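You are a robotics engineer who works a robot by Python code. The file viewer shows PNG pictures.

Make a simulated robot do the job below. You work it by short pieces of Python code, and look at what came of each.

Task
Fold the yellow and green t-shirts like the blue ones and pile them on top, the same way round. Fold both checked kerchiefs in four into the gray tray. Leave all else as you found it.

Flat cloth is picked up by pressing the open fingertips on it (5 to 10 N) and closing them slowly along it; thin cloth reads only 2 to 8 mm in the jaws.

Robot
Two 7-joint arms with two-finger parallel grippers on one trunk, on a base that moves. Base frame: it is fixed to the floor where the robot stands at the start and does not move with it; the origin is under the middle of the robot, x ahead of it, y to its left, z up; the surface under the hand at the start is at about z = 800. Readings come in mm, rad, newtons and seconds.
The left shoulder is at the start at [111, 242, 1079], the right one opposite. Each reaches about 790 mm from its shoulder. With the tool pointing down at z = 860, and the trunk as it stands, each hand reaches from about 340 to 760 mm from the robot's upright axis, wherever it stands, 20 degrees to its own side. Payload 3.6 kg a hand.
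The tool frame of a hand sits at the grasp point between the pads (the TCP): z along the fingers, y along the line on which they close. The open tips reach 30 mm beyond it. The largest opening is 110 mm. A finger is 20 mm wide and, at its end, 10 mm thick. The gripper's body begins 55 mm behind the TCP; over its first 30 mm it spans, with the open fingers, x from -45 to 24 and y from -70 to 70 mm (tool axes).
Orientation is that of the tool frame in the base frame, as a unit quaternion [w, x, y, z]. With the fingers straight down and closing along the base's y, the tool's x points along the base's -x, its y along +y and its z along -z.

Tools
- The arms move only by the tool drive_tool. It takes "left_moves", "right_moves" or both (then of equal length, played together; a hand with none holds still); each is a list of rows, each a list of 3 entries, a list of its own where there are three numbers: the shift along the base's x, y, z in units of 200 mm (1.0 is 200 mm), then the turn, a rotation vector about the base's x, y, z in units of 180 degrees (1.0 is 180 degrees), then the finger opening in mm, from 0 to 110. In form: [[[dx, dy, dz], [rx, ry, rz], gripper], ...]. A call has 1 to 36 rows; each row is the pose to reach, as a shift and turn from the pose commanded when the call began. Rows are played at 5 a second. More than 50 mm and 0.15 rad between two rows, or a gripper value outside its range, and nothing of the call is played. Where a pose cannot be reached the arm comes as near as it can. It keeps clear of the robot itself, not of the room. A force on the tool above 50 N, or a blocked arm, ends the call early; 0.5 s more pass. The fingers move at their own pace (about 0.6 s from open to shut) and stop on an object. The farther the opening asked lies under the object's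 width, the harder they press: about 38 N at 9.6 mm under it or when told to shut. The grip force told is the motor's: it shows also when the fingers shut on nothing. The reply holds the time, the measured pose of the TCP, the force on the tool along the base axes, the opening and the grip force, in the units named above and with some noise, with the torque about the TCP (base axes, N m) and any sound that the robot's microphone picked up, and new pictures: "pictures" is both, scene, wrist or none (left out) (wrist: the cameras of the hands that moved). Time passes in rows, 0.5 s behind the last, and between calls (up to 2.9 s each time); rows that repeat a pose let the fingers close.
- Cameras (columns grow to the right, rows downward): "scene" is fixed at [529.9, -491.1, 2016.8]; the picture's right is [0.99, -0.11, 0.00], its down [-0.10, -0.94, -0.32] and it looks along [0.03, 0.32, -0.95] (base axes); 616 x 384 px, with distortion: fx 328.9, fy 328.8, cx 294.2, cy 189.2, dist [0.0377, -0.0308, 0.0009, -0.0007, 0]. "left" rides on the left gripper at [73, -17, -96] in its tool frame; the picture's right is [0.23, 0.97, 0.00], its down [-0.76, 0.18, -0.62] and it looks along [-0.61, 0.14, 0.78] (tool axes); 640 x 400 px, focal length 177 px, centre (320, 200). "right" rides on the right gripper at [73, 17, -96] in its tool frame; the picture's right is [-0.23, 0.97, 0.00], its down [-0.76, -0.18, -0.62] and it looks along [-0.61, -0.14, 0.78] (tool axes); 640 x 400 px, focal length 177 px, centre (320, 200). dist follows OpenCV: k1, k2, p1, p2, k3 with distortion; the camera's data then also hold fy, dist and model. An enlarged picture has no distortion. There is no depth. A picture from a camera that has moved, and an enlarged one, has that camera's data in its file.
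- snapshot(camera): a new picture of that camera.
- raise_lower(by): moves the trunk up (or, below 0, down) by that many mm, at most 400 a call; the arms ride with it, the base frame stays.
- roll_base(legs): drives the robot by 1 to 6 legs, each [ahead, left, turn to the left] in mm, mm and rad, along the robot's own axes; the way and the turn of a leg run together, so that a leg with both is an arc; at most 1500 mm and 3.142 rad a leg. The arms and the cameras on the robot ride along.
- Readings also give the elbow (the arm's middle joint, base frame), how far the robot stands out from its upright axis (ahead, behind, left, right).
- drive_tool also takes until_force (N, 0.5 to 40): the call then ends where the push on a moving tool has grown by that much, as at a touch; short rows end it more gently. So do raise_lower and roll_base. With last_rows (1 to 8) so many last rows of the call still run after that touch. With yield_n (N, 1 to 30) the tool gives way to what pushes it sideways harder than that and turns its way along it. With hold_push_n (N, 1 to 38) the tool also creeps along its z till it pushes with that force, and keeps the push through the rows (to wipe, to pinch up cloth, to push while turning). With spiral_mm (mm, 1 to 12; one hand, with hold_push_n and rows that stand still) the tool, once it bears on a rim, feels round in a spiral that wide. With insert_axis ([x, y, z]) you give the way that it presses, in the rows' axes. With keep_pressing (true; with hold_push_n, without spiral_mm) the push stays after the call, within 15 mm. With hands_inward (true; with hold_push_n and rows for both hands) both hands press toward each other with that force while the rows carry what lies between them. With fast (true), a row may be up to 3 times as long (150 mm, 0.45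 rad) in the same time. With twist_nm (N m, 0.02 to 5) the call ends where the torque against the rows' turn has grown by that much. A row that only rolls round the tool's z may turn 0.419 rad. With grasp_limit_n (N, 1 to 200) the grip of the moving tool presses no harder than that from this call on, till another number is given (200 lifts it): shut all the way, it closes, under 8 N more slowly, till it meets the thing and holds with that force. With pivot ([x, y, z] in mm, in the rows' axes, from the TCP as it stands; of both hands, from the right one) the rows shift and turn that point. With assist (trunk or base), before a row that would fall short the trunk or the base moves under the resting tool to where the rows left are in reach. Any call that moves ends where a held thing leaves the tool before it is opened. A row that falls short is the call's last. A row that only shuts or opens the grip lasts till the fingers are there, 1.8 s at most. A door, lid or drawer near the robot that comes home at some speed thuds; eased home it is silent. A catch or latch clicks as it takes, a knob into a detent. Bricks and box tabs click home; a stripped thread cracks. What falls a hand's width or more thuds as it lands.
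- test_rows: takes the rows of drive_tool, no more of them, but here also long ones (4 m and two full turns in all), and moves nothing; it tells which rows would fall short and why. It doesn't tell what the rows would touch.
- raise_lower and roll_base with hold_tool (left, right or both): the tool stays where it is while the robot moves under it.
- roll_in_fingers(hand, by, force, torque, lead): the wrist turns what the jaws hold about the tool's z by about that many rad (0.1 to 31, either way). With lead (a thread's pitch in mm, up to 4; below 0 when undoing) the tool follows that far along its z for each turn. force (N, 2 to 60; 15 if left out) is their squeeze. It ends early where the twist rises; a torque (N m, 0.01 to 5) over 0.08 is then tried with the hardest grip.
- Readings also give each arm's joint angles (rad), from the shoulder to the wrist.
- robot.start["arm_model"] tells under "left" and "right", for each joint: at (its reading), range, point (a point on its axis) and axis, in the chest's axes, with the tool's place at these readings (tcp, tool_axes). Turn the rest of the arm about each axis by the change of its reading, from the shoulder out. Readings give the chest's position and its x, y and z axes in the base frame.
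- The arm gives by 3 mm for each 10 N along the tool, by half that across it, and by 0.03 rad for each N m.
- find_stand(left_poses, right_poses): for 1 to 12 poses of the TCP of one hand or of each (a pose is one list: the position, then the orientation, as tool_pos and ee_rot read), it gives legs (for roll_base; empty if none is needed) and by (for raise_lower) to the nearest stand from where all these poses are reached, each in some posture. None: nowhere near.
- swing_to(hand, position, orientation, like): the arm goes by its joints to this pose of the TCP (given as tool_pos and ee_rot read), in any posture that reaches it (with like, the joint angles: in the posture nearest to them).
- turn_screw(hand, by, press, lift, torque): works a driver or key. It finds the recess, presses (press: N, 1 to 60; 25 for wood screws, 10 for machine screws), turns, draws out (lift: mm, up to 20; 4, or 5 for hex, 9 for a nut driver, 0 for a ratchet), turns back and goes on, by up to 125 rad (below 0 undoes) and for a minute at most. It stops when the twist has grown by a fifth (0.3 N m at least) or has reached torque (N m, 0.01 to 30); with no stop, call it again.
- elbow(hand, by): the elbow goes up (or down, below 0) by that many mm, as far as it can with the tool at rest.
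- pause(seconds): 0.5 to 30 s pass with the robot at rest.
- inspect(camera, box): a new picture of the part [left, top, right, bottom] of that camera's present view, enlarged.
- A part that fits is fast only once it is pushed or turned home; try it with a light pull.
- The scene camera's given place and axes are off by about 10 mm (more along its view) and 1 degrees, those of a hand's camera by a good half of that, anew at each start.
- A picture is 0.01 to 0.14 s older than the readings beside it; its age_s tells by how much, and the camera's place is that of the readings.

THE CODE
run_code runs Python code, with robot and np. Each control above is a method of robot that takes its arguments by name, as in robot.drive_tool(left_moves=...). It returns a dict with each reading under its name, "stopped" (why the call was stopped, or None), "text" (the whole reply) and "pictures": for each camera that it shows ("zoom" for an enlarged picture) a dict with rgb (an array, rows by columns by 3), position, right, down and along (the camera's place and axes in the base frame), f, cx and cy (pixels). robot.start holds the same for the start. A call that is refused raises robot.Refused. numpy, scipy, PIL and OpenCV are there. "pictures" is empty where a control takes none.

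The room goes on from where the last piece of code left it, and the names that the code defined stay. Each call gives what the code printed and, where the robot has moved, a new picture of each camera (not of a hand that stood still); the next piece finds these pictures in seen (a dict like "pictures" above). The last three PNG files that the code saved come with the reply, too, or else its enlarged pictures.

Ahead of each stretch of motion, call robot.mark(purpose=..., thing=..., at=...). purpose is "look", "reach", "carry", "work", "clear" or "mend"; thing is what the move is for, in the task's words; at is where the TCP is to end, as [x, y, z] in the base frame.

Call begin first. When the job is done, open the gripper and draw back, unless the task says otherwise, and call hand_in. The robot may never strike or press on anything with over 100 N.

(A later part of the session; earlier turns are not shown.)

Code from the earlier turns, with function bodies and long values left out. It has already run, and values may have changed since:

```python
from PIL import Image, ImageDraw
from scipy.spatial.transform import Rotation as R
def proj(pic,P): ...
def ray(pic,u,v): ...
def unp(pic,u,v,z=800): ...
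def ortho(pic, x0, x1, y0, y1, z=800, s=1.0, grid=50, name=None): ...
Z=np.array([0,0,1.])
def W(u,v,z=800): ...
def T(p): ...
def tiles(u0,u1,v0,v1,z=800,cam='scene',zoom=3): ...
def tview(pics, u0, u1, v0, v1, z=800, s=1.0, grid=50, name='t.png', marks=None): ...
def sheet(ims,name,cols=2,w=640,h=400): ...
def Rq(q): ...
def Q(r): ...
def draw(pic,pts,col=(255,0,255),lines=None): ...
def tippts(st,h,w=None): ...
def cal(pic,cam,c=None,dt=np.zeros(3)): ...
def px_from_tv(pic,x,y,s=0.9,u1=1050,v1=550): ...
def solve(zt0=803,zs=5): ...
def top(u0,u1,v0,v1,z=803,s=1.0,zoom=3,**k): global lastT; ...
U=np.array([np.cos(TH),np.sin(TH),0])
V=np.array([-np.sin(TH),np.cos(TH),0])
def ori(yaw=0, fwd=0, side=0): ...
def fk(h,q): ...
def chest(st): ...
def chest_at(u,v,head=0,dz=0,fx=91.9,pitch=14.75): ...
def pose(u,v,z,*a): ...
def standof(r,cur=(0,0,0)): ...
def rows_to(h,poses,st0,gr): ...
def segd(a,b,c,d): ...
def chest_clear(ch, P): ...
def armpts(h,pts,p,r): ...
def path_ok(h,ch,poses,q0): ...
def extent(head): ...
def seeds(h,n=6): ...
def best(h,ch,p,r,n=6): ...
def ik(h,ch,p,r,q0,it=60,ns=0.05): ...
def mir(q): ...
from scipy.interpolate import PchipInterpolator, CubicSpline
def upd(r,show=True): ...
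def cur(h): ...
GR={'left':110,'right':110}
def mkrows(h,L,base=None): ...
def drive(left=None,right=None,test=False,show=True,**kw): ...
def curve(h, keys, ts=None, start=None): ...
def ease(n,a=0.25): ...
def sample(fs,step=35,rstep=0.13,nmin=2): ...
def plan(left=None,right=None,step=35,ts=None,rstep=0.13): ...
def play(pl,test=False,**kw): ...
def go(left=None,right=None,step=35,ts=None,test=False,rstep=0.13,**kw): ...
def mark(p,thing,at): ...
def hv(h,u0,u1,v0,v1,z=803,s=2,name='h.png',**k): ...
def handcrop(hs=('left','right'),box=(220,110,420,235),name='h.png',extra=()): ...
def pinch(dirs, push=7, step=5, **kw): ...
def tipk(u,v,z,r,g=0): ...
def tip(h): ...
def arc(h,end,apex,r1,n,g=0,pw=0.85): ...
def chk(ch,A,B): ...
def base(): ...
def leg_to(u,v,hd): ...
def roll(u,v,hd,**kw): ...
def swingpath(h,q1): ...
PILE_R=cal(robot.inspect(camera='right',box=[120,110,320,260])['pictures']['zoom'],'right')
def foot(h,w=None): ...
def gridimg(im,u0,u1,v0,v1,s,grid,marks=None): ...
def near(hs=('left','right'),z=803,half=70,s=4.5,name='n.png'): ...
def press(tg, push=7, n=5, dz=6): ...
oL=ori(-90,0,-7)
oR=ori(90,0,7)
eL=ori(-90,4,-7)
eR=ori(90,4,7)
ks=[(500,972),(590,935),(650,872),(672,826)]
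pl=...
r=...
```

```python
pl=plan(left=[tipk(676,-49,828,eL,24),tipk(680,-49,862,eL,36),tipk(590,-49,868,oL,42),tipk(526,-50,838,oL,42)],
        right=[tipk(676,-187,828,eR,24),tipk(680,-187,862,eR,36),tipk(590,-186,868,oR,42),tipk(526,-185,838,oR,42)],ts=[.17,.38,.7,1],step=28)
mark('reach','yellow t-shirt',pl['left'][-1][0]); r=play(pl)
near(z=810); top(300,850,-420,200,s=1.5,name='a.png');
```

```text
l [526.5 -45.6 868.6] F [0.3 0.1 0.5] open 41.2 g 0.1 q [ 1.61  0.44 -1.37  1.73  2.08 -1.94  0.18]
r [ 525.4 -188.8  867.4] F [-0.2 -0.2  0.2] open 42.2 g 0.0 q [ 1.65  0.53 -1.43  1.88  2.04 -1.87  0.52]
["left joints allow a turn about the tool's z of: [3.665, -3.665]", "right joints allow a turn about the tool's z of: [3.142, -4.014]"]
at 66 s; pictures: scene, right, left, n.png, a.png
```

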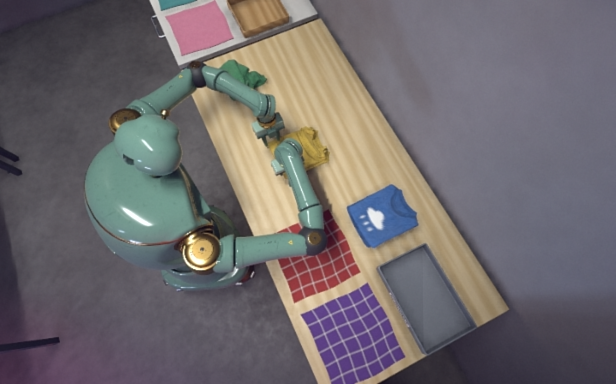

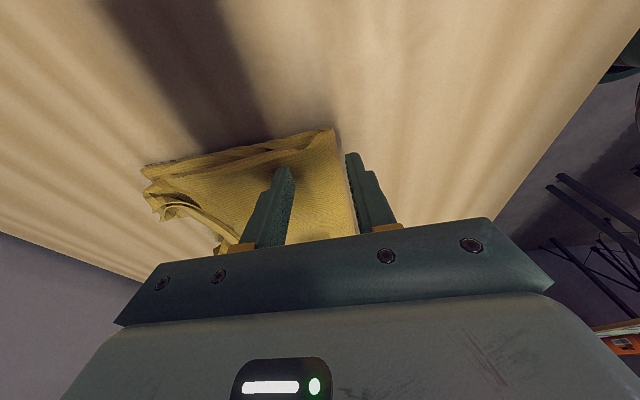

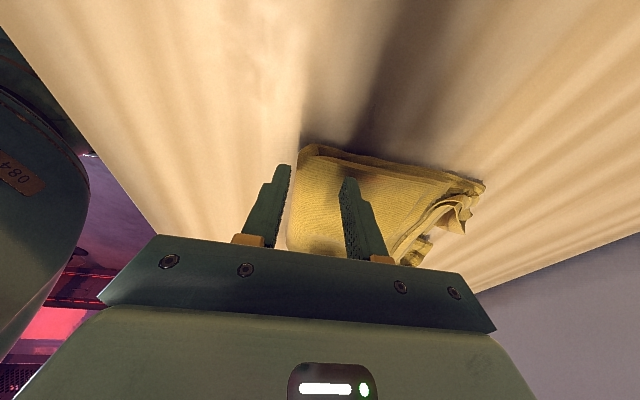

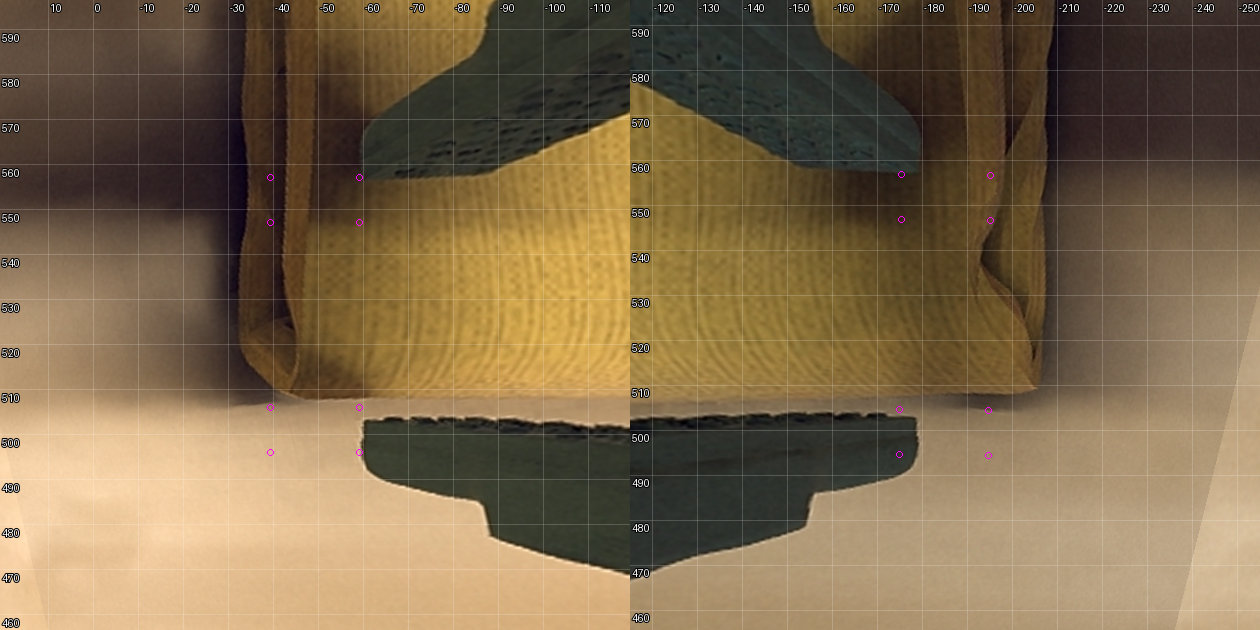

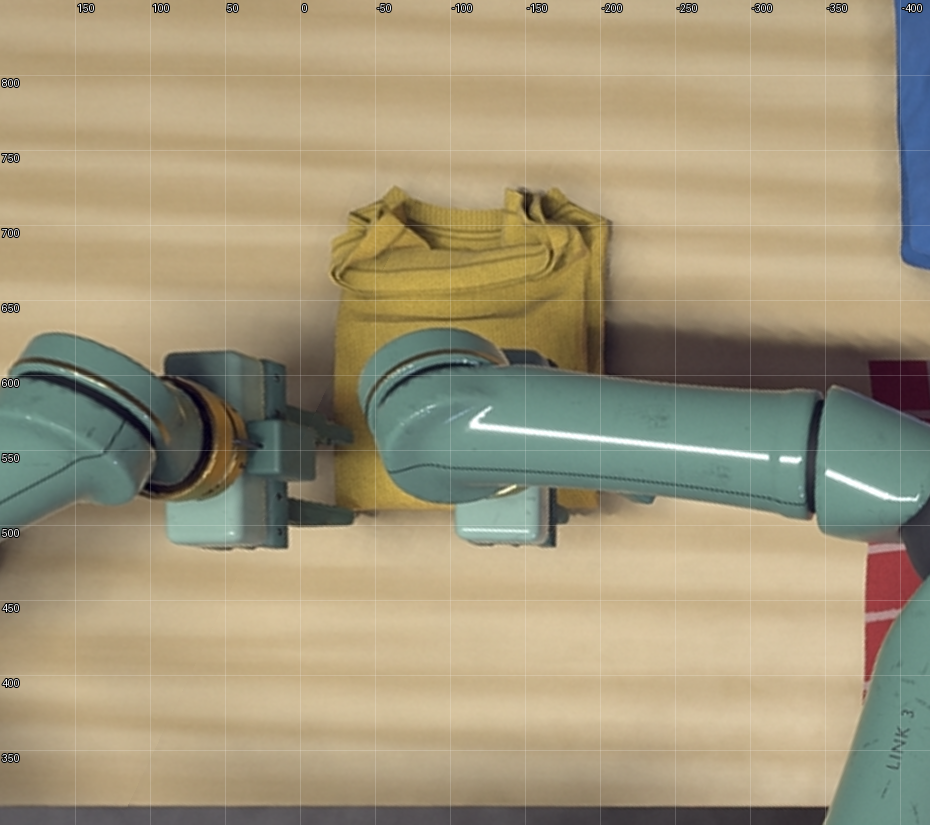

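```python
def press(tg,push=7,n=5,dz=6):
    pl={}
    for h,(u,v,z,r) in tg.items():
        t=tip(h); pl[h]=[tipk(u,v,(t[2]+z+dz)/2,r,GR[h])]+[tipk(u,v,z+dz,r,GR[h])]*n
    return drive(**pl,hold_push_n=push)
press({'left':(525,-53,807,oL),'right':(525,-186,807,oR)},push=6,n=6)
handcrop(name='a.png')
mark('work','yellow t-shirt',W(543,-50,836))
r=pinch({'left':U,'right':U},step=5,push=6)
handcrop()
```

```text
l [524.6 -50.5 835.9] F [0.2 0.2 5.8] open 41.2 g 0.0 q [ 1.54  0.43 -1.38  1.72  1.98 -1.89  0.14]
r [ 525.5 -188.5  837.1] F [-0.1 -0.8  4.5] open 42.2 g 0.1 q [ 1.58  0.52 -1.45  1.86  1.95 -1.83  0.48]
["left joints allow a turn about the tool's z of: [3.491, -3.665]", "right joints allow a turn about the tool's z of: [3.142, -3.84]"]
l [542.8 -51.3 836.2] F [-1.6 -0.7  5.9] open 7.0 g 25.4 q [ 1.55  0.39 -1.37  1.62  1.99 -1.9   0.08]
r [ 542.7 -187.9  837.2] F [-2.2  0.3  5.9] open 8.2 g 23.9 q [ 1.58  0.51 -1.43  1.79  1.96 -1.83  0.4 ]
["left joints allow a turn about the tool's z of: [3.491, -3.665]", "right joints allow a turn about the tool's z of: [3.142, -3.84]"]
at 70 s; pictures: scene, right, left, a.png, h.png
```

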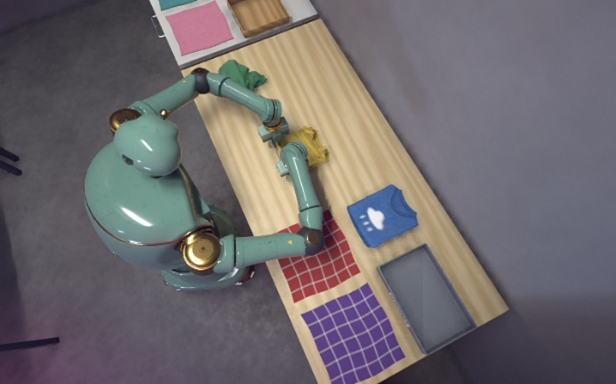

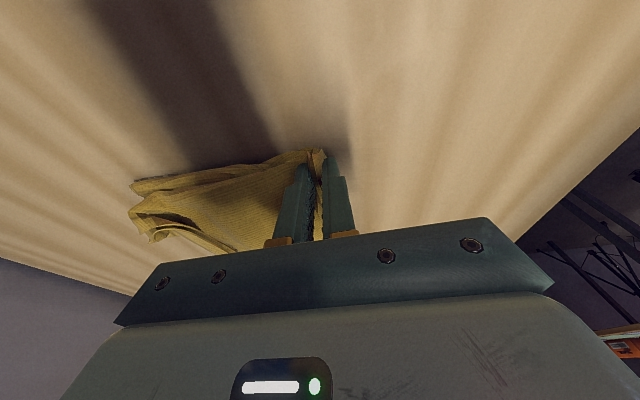

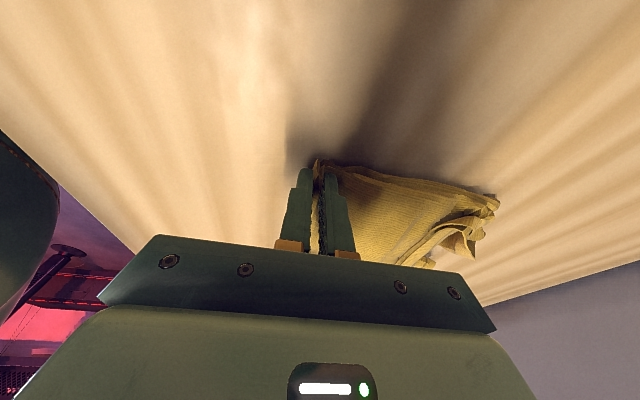

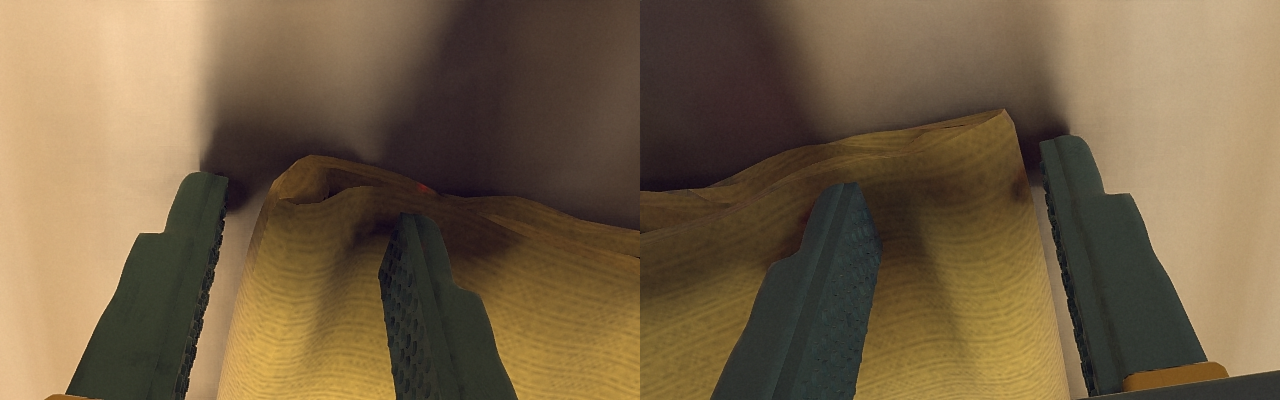

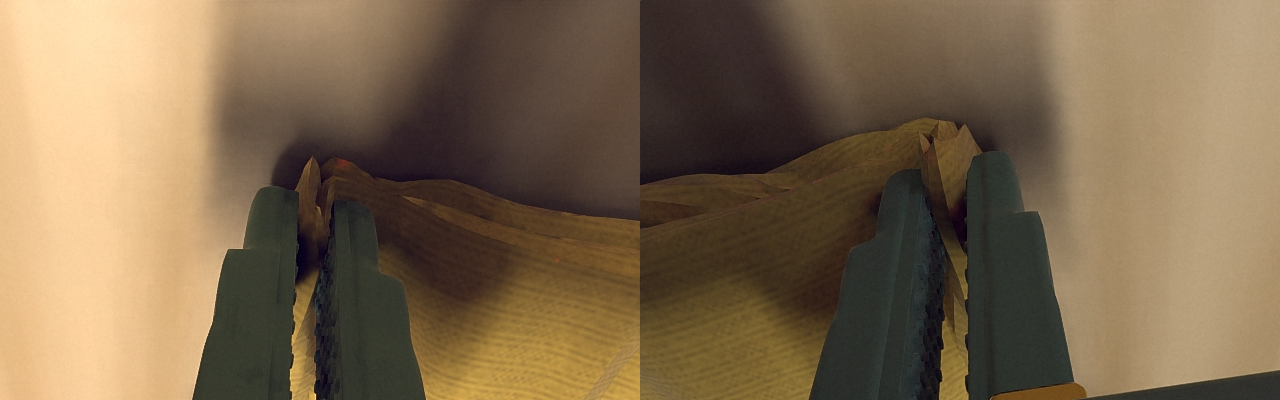

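```python
print(tip('left'),tip('right'))
def pair(c,phi,d,lean=7,fwd=0,g=0,yaw0=90):
    # both hands on one edge: c = (u,v,z) of its middle, phi = turn from 'edge along v'
    Rz=R.from_rotvec(Z*np.radians(phi)); out={}
    for h,s in(('left',1),('right',-1)):
        r=Rz*ori(-yaw0*s,fwd,-lean*s); p=W(*c)+Rz.apply(V)*d*s
        out[h]=(p-r.apply([0,0,30]),r,g)
    return out
def pairpath(keys,step=25,ts=None,rstep=0.12,**k):
    # keys: rows of (u,v,z,phi,d,lean,fwd); first row is the present state
    K=np.array(keys,float)
    if ts is None:
        dd=np.maximum(np.linalg.norm(np.diff(K[:,:3],axis=0),axis=1),np.abs(np.diff(K[:,[3,6]],axis=0)).max(1)*3.2)+1; ts=np.r_[0,np.cumsum(dd)]/dd.sum()
    f=PchipInterpolator(ts,K)
    fs=[(lambda s,h=h:(lambda x:pair(x[:3],x[3],x[4],x[5],x[6],**k)[h])(f(s))) for h in('left','right')]
    o=sample(fs,step,rstep); return {'left':o[0],'right':o[1]}
c0=(tip('left')+tip('right'))/2; d0=np.linalg.norm(tip('left')-tip('right'))/2; print(c0,d0)
d1=d0+1.5
pl=pairpath([(*c0,0,d0,7,0),(548,-120,880,0,d1,7,0),(560,-125,1000,0,d1,7,0),(548,-150,1045,25,d1,7,0),(515,-190,1050,92,d1,7,0)])
print(len(pl['left'])); r=play(pl,test=True)
pl2=pairpath([(515,-190,1050,92,d1,7,0),(515,-175,1000,92,d1,7,0),(515,-110,925,92,d1,7,0),(515,-40,855,92,d1,7,0),(515,10,815,92,d1,7,0)])
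play({h:pl[h]+pl2[h] for h in pl},test=True)
```

```text
[542.693 -54.997 806.432] [ 542.604 -184.214  807.43 ]
[ 542.649 -119.605  806.931] 64.6101969010168
34
test: every row is in reach
test: right hand would fall short: row 36 (row 36: joint 2 at its end (1 is at the shoulder); short by 9.0 mm and 0.0 rad; no clear posture reaches the last pose from here; it does with the base 0.0 mm ahead and 100.0 to the left; it does with the tool turned by [0.489, 0.192, -0.07] rad about the base axes; with assist the robot looks for a place from which the rows are in reach)
at 71 s; pictures: scene
```

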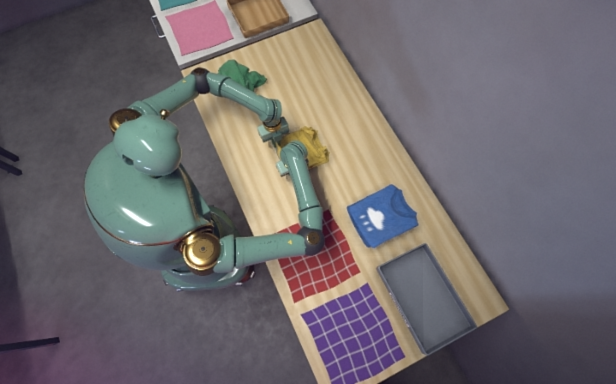

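```python
pl=pairpath([(*c0,0,d0,7,0),(548,-120,880,0,d1,7,0),(560,-125,1000,0,d1,7,0),(548,-160,1045,25,d1,7,0),(510,-222,1050,92,d1,7,0)])
pl2=pairpath([(510,-222,1050,92,d1,7,0),(510,-207,1000,92,d1,7,0),(510,-142,925,92,d1,7,0),(510,-72,855,92,d1,7,0),(510,-22,815,92,d1,7,0)])
r=play({h:pl[h]+pl2[h] for h in pl},test=True)
if 'every row' in r['text']:
    mark('carry','yellow t-shirt',pl['left'][-1][0]); r=play(pl)
    z=robot.inspect(camera='scene',box=[250,110,370,215])['pictures']['zoom']
    handcrop(box=(160,70,480,270),extra=[z])
```

```text
test: every row is in reach
l [ 441.8 -223.9 1077. ] F [ 0.7 -0.  -0.1] open 6.5 g 23.8 q [ 2.54 -0.08 -1.69  1.54  2.7  -1.73  1.96]
r [ 582.3 -220.3 1075.2] F [-1.  -0.1 -0.1] open 7.5 g 20.3 q [ 2.24  0.41 -1.62  1.36  2.86 -2.29 -1.19]
["left joints allow a turn about the tool's z of: [5.934, -1.222]", "right joints allow a turn about the tool's z of: [0.0, 0.0]"]
at 79 s; pictures: scene, right, left, h.png
```

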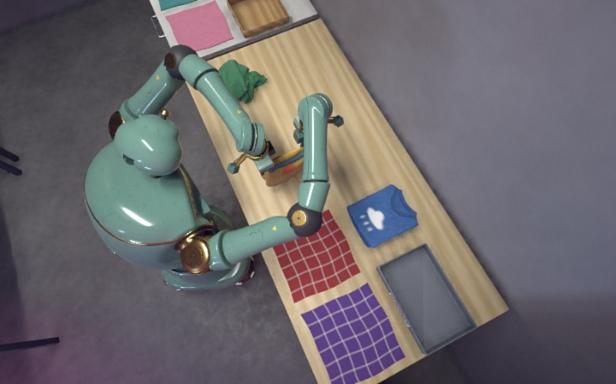

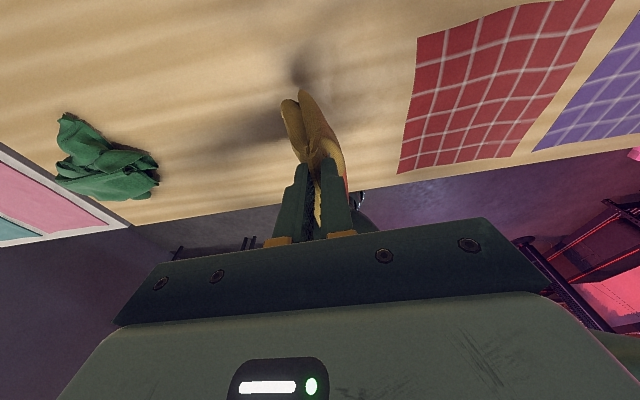

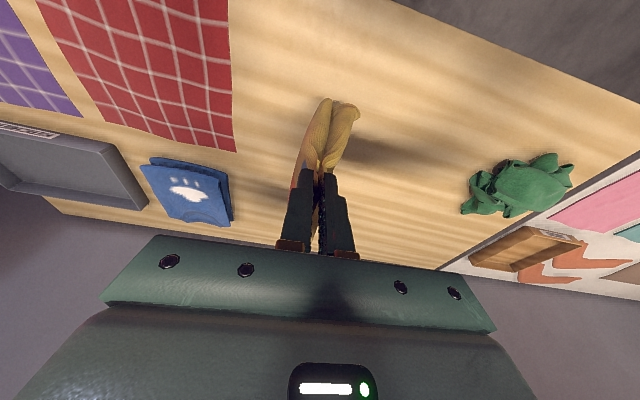

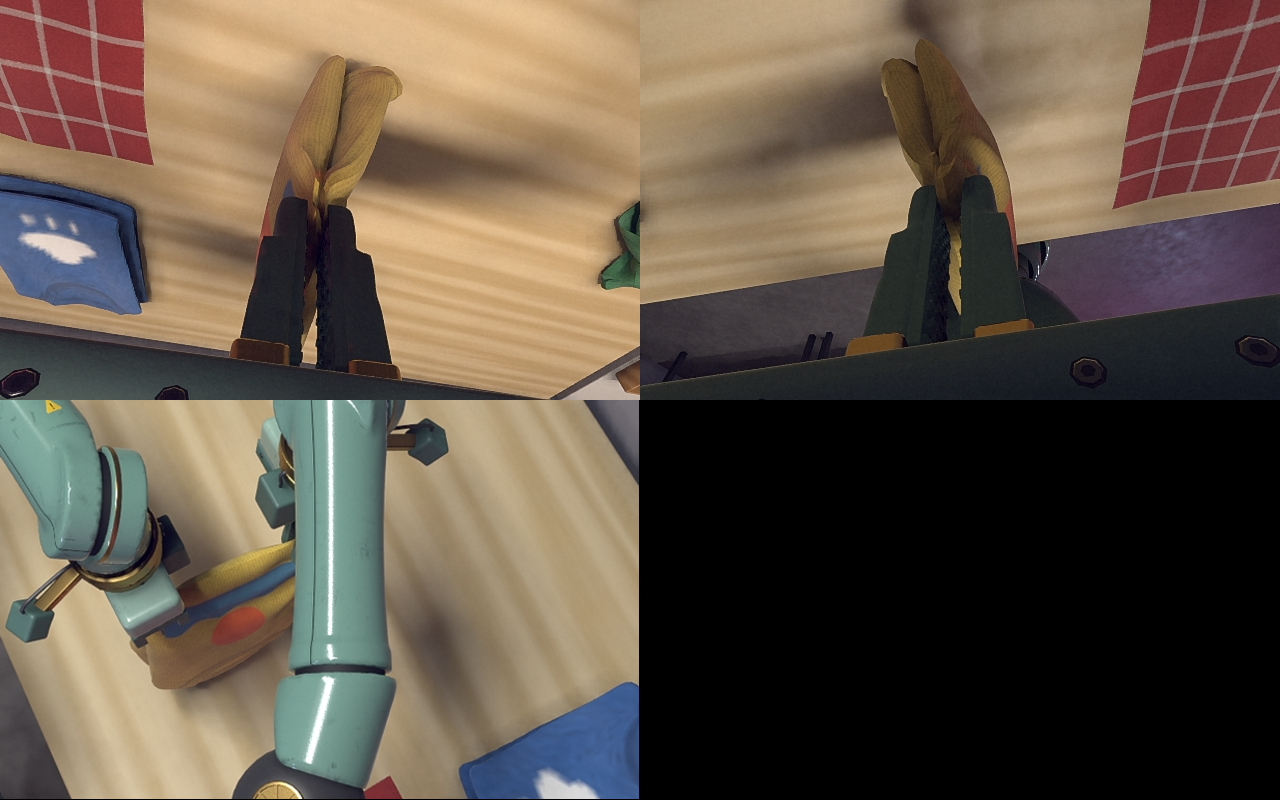

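```python
mark('carry','yellow t-shirt',pl2['left'][-1][0]); r=play(pl2)
top(300,850,-420,200,s=1.5,name='a.png'); handcrop(box=(100,40,540,315))
```

```text
l [439.5 -25.  845.6] F [ 1.3 -0.9  1.4] open 6.5 g 24.5 q [ 2.14  0.47 -2.06  2.17  1.86 -1.33  1.93]
r [578.3 -19.8 847.1] F [-1.5 -0.9  2.7] open 7.5 g 21.3 q [ 1.71 -0.22 -1.51  0.76  2.18 -1.96 -1.41]
["left joints allow a turn about the tool's z of: [5.061, -1.396]", "right joints allow a turn about the tool's z of: [4.712, -1.571]"]
at 83 s; pictures: scene, right, left, a.png, h.png
```

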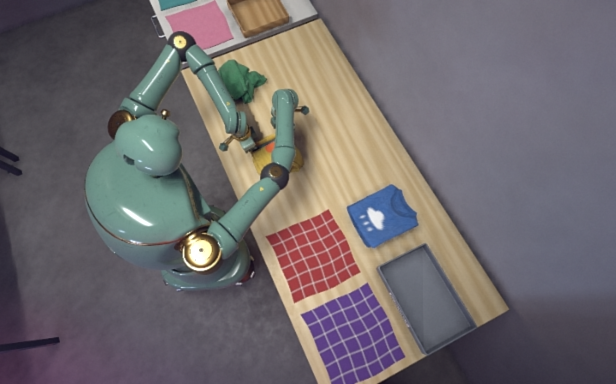

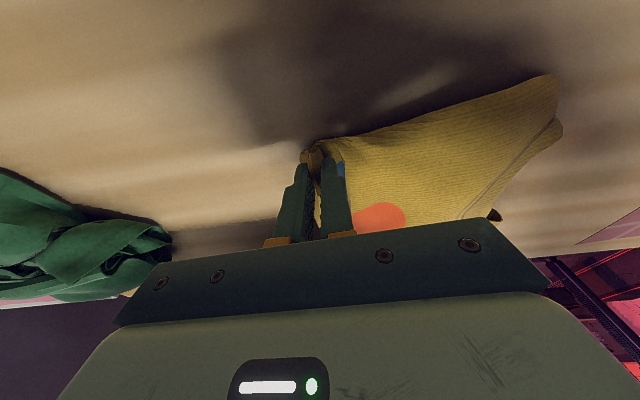

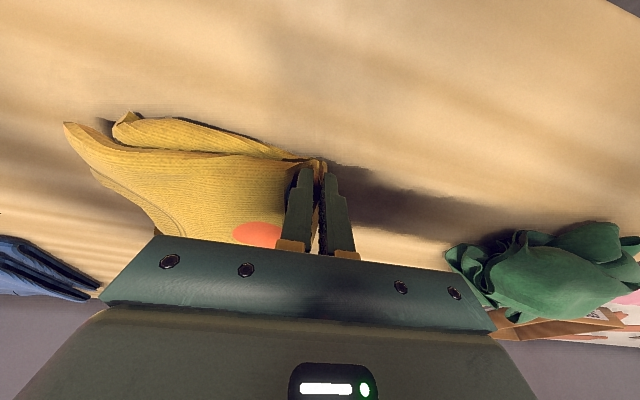

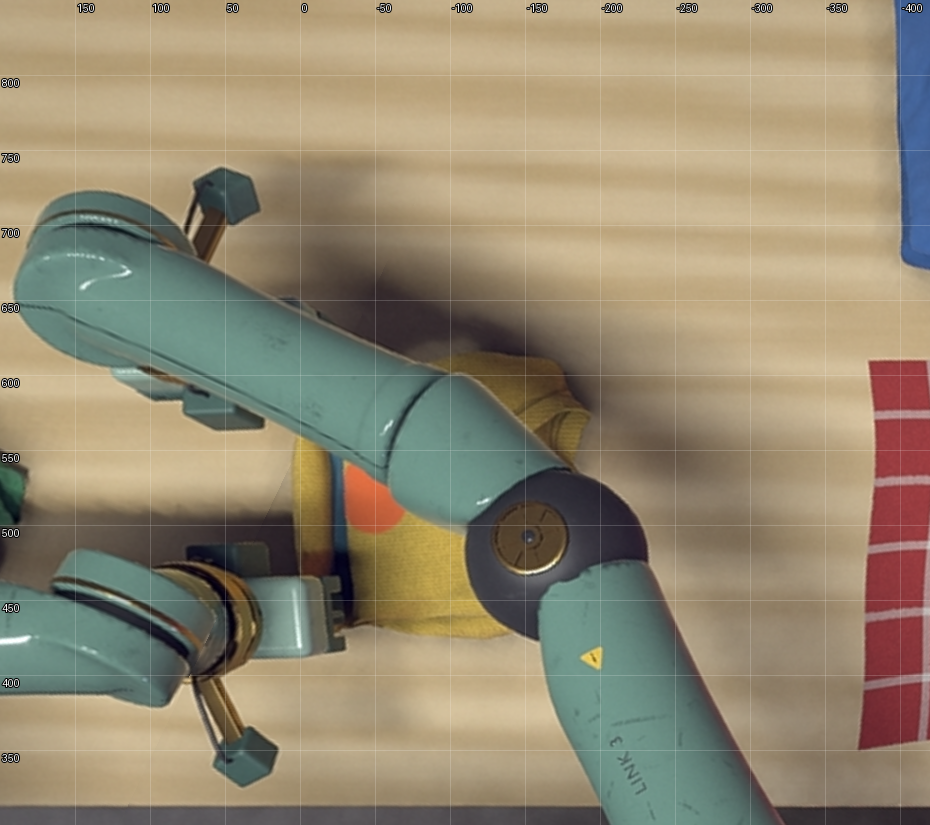

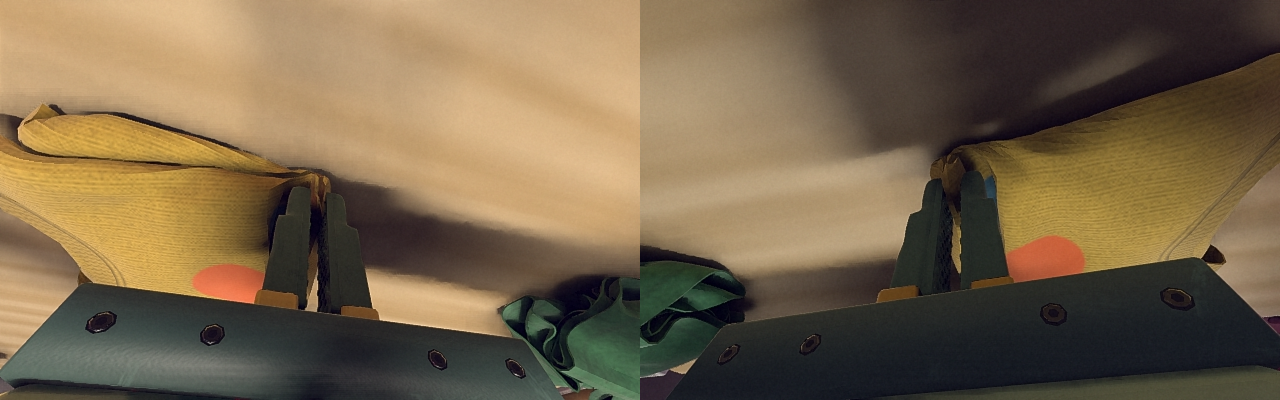

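```python
def setg(pl,f):
    for h,L in pl.items():
        n=len(L); pl[h]=[(p,r,f(i,n)) for i,(p,r,g) in enumerate(L)]
    return pl
c0=(tip('left')+tip('right'))/2
a=pairpath([(*c0,92,d1,7,0),(510,-12,818,92,d1,7,0),(510,-8,850,92,d1,7,0)],step=14,ts=[0,.5,1]); setg(a,lambda i,n:min(12+7*i,34))
b=pairpath([(510,-8,850,92,d1,7,0),(510,-15,895,80,75,7,0),(505,-70,920,40,120,7,0),(505,-110,925,0,170,7,0)],step=40,rstep=0.14); setg(b,lambda i,n:42)
pl={h:a[h]+b[h] for h in a}
r=play(pl,test=True)
if 'every row' in r['text']:
    mark('clear','yellow t-shirt',pl['left'][-1][0]); r=play(pl)
top(350,700,-300,100,s=2.4,z=820,zoom=5,name='a.png'); handcrop(box=(160,70,480,270))
```

```text
test: every row is in reach
l [505.1  64.6 954.3] F [ 0.4 -0.   0.3] open 41.8 g 0.0 q [ 2.06  0.77 -1.66  1.85  2.39 -1.8  -0.08]
r [ 505.4 -283.2  954.4] F [-0.2  0.2 -0.3] open 41.8 g 0.1 q [ 2.16  0.83 -1.74  2.09  2.33 -1.69  0.33]
["left joints allow a turn about the tool's z of: [3.665, -3.665]", "right joints allow a turn about the tool's z of: [3.142, -4.014]"]
at 88 s; pictures: scene, right, left, a.png, h.png
```

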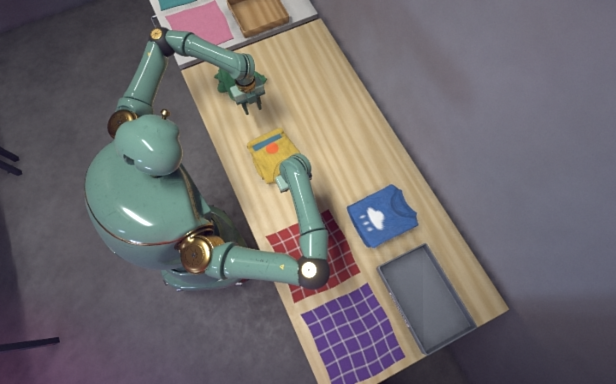

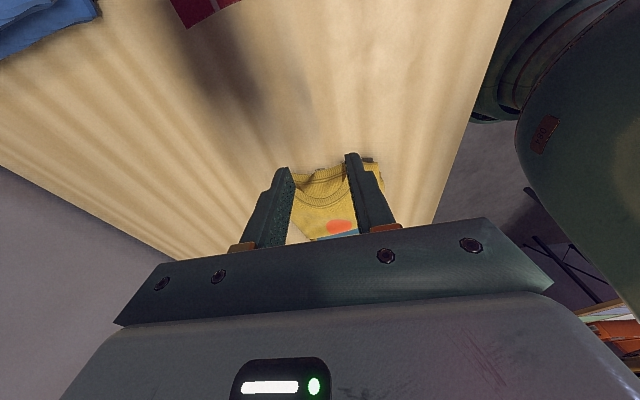

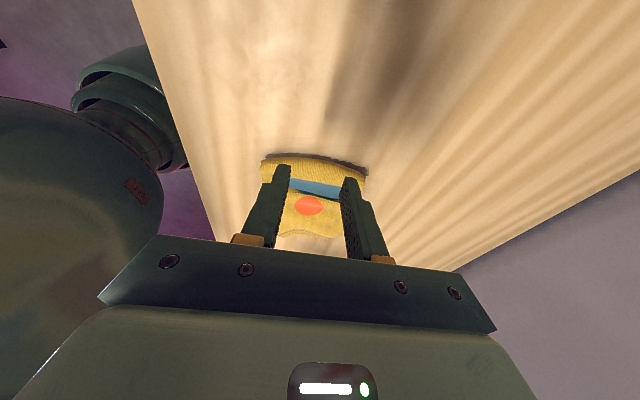

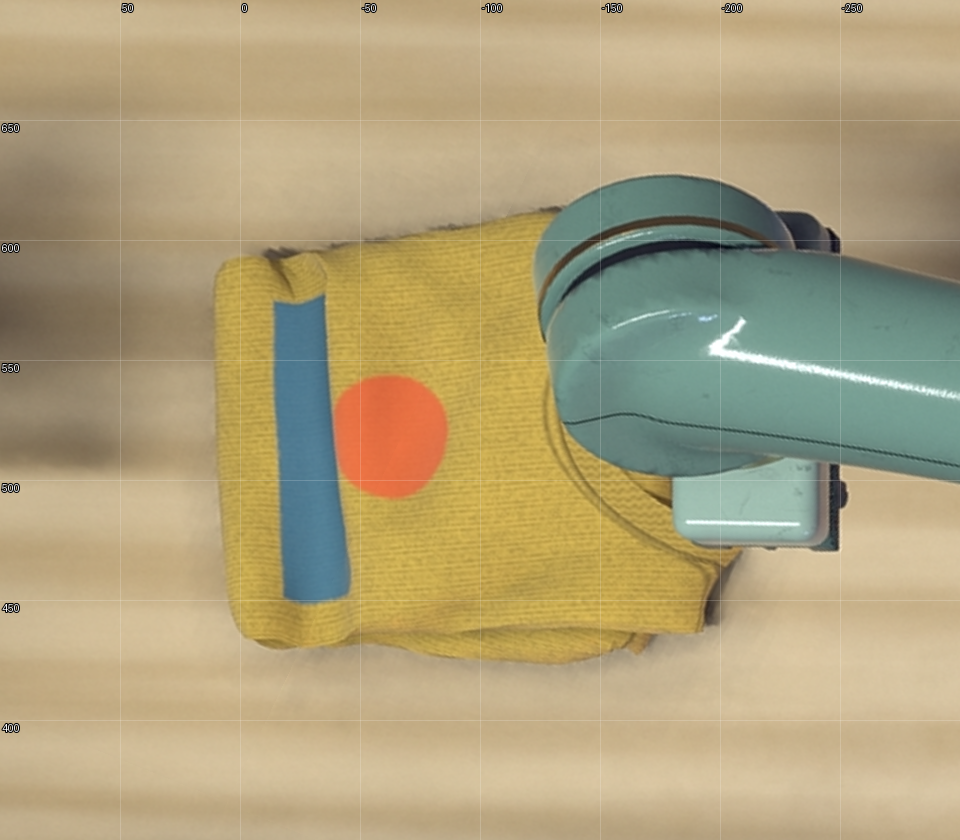

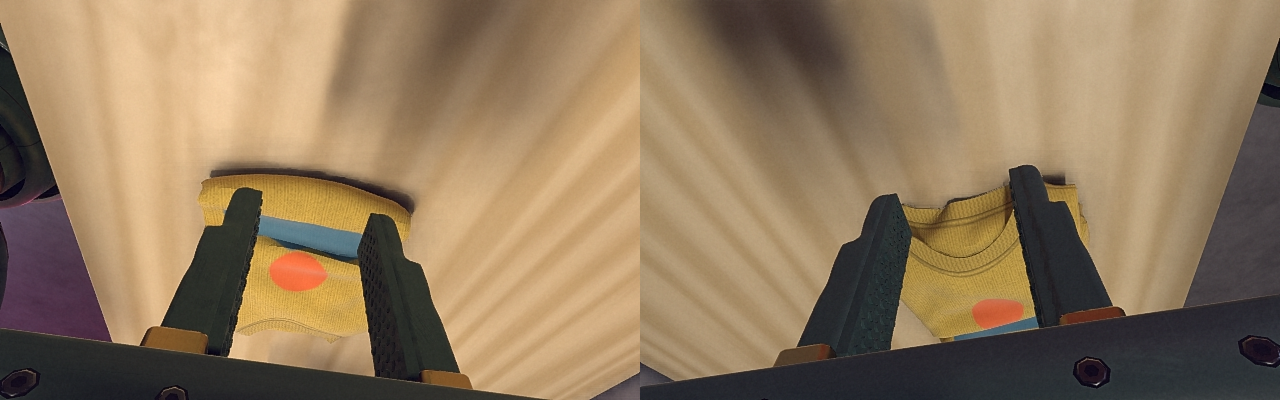

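```python
c0=(tip('left')+tip('right'))/2
d2=61
pl=pairpath([(*c0,0,170,7,0),(510,-60,915,-45,115,7,0),(513,-15,875,-82,66,7,0),(513,-10,842,-87,d2,7,0)],step=40,rstep=0.14,g=42)
r=play(pl,test=True)
if 'every row' in r['text']:
    mark('reach','yellow t-shirt',pl['left'][-1][0]); r=play(pl)
    near(z=810); handcrop(box=(40,60,600,260))
```

```text
test: every row is in reach
l [578.   -6.7 871.3] F [ 0.5 -0.4  0.4] open 41.8 g 0.1 q [ 1.68  0.34 -1.4   1.35  2.26 -2.15 -1.48]
r [449.4 -13.2 871.7] F [-0.3  0.  -0.1] open 41.8 g 0.0 q [ 2.26 -0.22 -2.05  1.57  2.27 -1.25  2.07]
["left joints allow a turn about the tool's z of: [1.92, -5.061]", "right joints allow a turn about the tool's z of: [1.222, -5.76]"]
at 91 s; pictures: scene, right, left, n.png, h.png
```

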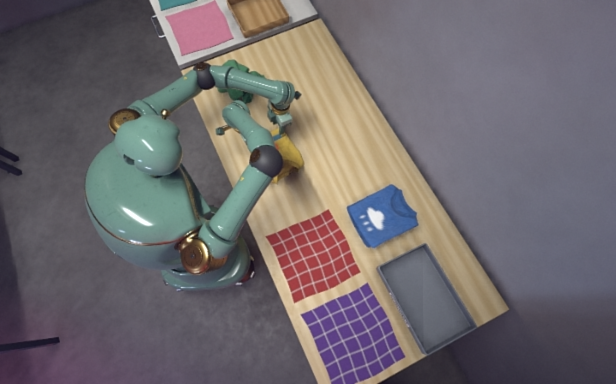

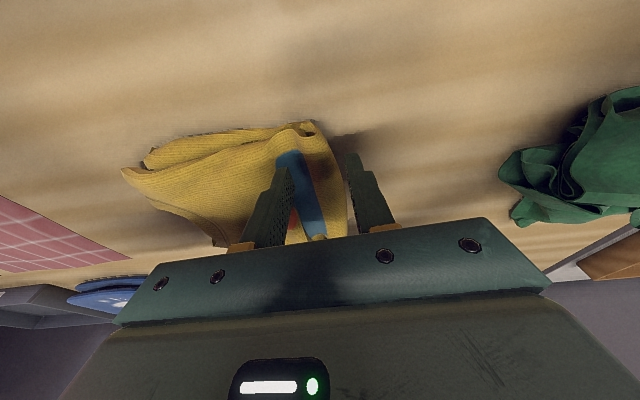

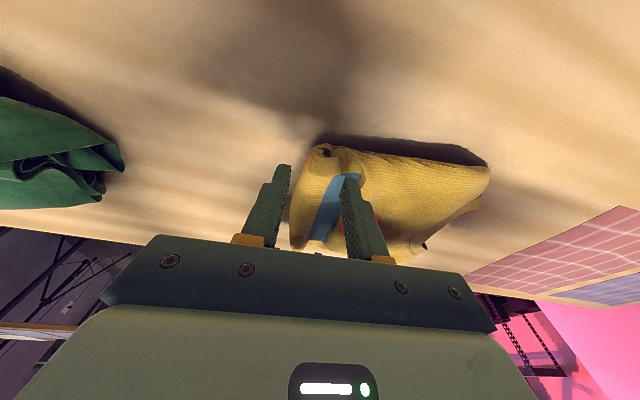

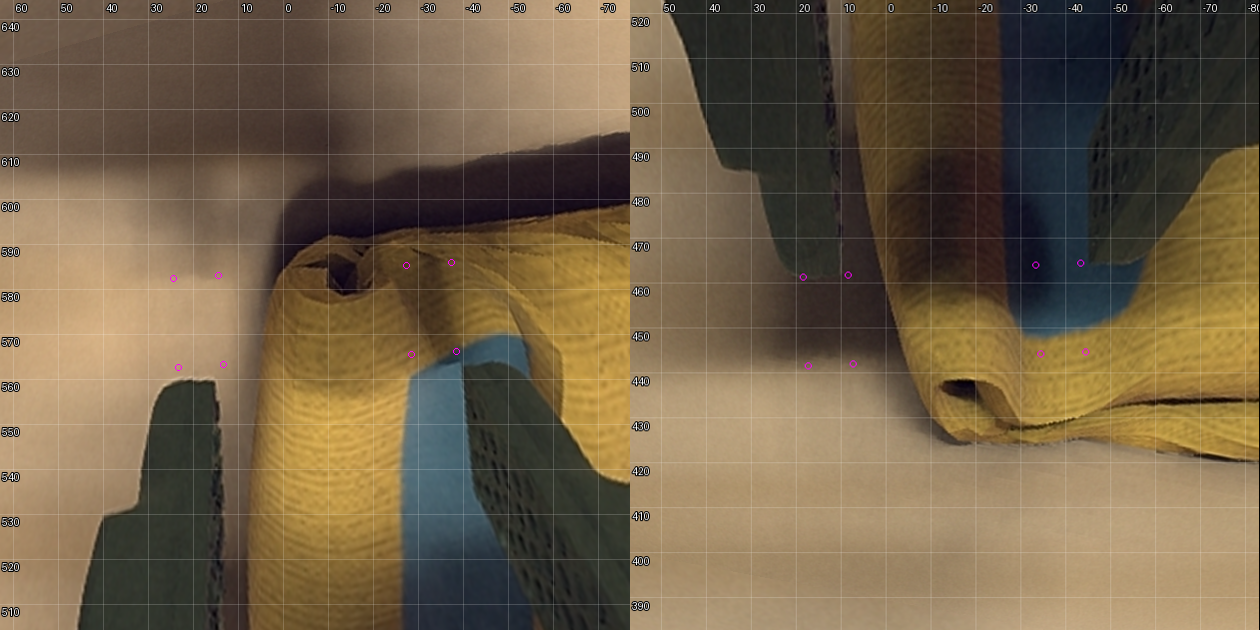

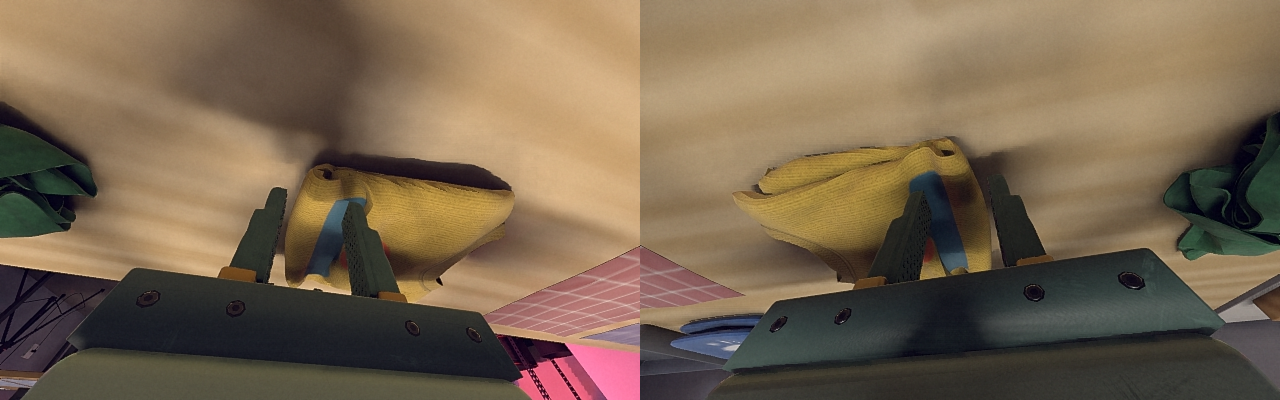

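```python
GR['left']=GR['right']=33
rl,rr=cur('left')[1],cur('right')[1]
press({'left':(574,-10,808,rl),'right':(450,-15,808,rr)},push=5,n=6)
mark('work','yellow t-shirt',W(577,-24,836))
dv=R.from_rotvec(Z*np.radians(3)).apply(-V)
r=pinch({'left':dv*0.6,'right':dv*0.6},step=5,push=5)
handcrop()
def tri(obs):
    A=np.zeros((3,3));b=np.zeros(3)
    for pic,px in obs:
        d=ray(pic,*px); M=np.eye(3)-np.outer(d,d); A+=M; b+=M@pic['position']
    P=np.linalg.solve(A,b); return T(P),[np.round(proj(p,P)-px,1) for p,px in obs]
PILE_S=cal(robot.inspect(camera='scene',box=[335,175,435,255])['pictures']['zoom'],'scene')
print(PILE_R['rgb'].shape,PILE_S['rgb'].shape)
I=Image.new('RGB',(1280,400)); I.paste(Image.fromarray(PILE_R['rgb']),(0,0)); I.paste(Image.fromarray(PILE_S['rgb']),(640,0)); I.save('p.png')
```

```text
l [577.1  -9.9 839.1] F [ 0.7 -0.4  2.3] open 32.8 g 0.6 q [ 1.61  0.32 -1.39  1.34  2.16 -2.11 -1.52]
r [446.1 -14.9 837.5] F [-0.4 -0.2  0.8] open 32.8 g 0.0 q [ 2.2  -0.24 -2.1   1.57  2.18 -1.19  2.09]
["left joints allow a turn about the tool's z of: [1.92, -5.236]", "right joints allow a turn about the tool's z of: [1.047, -5.76]"]
l [577.2 -18.6 839.2] F [0.2 1.2 5.1] open 7.8 g 23.8 q [ 1.61  0.3  -1.39  1.33  2.16 -2.1  -1.51]
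r [447.4 -23.4 835.7] F [-0.   1.5  4.2] open 7.0 g 27.1 q [ 2.2  -0.22 -2.1   1.61  2.16 -1.18  2.1 ]
["left joints allow a turn about the tool's z of: [1.92, -5.236]", "right joints allow a turn about the tool's z of: [1.222, -5.411]"]
(400, 640, 3) (385, 616, 3)
at 95 s; pictures: scene, right, left, h.png, p.png
```

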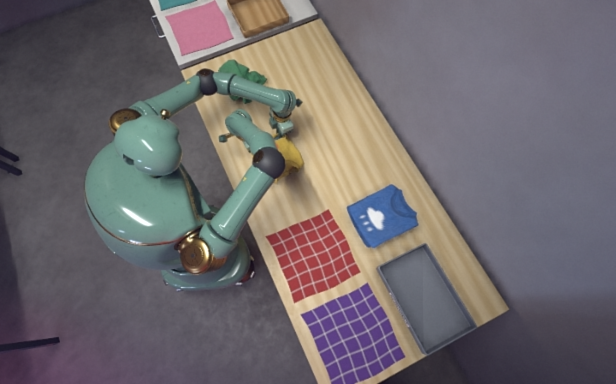

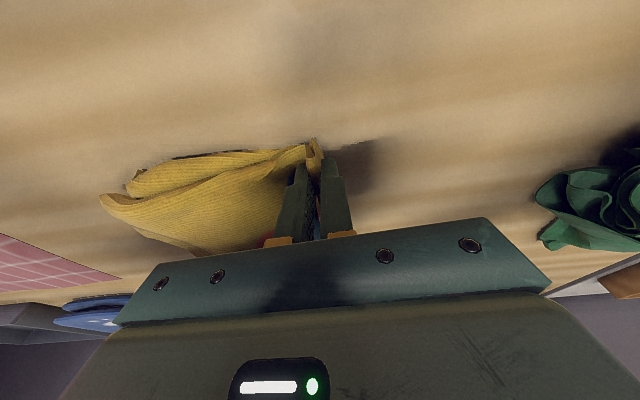

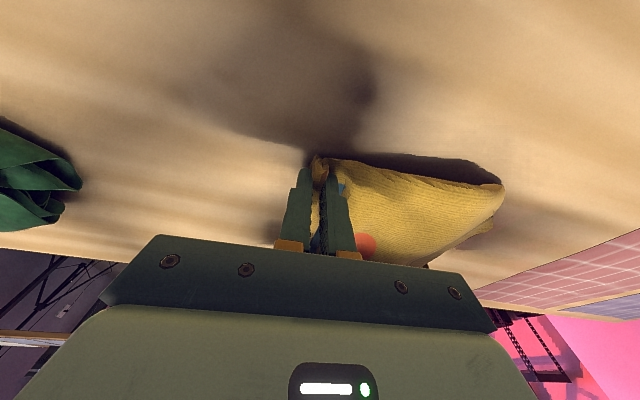

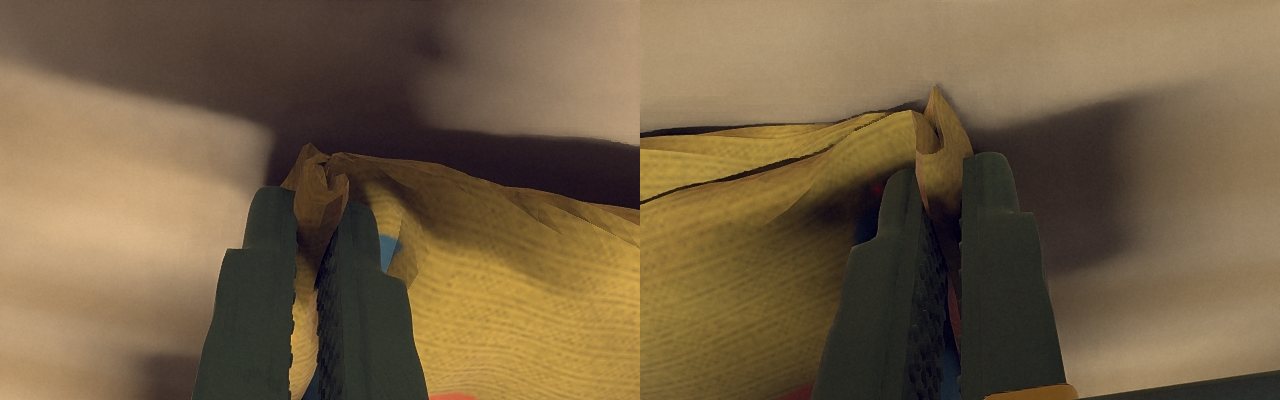

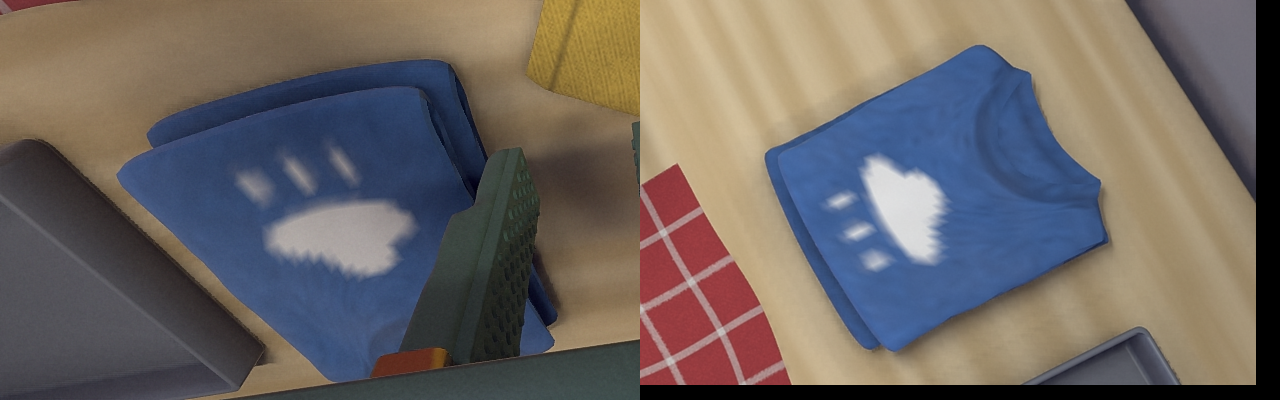

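```python
for a,b in(((341,163),(200,200)),((299,173),(218,231)),((254,187),(236,261)),((120,175),(250,350)),((422,90),(140,156))):
    print(tri([(PILE_R,a),(PILE_S,b)]))
tview([PILE_S],620,940,-620,-360,z=850,s=2.5,name='a.png',grid=20);
print(tip('left'),tip('right'))
for u0 in(80,100):
  for keys in ([(870,-492,1080,0,63,7,55),(855,-492,1045,0,63,7,55),(790,-492,975,0,63,7,48),(720,-492,900,0,63,7,40),(690,-492,868,0,63,7,35)],):
    P=[pair(k[:3],*k[3:]) for k in keys]
    ch=chest_at(u0,-492,0)
    e1,c1,o1=path_ok('left',ch,[p['left'][:2] for p in P],[1.8,.4,-1.4,1.4,2.2,-2,0]); print(u0,e1,[o[0].round(2) for o in o1])
```

```text
(array([ 698.905, -466.284,  839.981]), [array([1.3, 2.4]), array([-1.3,  1. ])])
(array([ 700.622, -492.683,  836.365]), [array([1.1, 2. ]), array([-1.2,  0.8])])
(array([ 701.467, -518.698,  838.031]), [array([0.6, 1. ]), array([-0.6,  0.4])])
(array([ 679.206, -581.003,  836.597]), [array([-0.8, -1.2]), array([ 0.7, -0.4])])
(array([ 676.347, -414.738,  832.924]), [array([1.1, 2.9]), array([-1.5,  0.9])])
[573.556 -18.725 809.423] [451.016 -23.089 805.926]
80 0.00012541849904347465 [array([ 1.88,  0.21, -1.21,  1.13,  1.2 , -1.44, -0.25]), array([ 1.81,  0.27, -1.23,  1.28,  1.15, -1.46, -0.16]), array([ 1.7 ,  0.38, -1.26,  1.58,  1.23, -1.62,  0.06]), array([ 1.6 ,  0.46, -1.33,  1.81,  1.29, -1.72,  0.25]), array([ 1.57,  0.48, -1.37,  1.86,  1.35, -1.74,  0.31])]
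100 0.0001470005917383795 [array([ 1.88,  0.26, -1.22,  1.26,  1.22, -1.51, -0.16]), array([ 1.81,  0.31, -1.24,  1.39,  1.17, -1.52, -0.07]), array([ 1.71,  0.41, -1.28,  1.67,  1.25, -1.67,  0.14]), array([ 1.62,  0.48, -1.36,  1.89,  1.31, -1.76,  0.33]), array([ 1.59,  0.5 , -1.41,  1.94,  1.36, -1.77,  0.39])]
at 95 s; pictures: a.png
```

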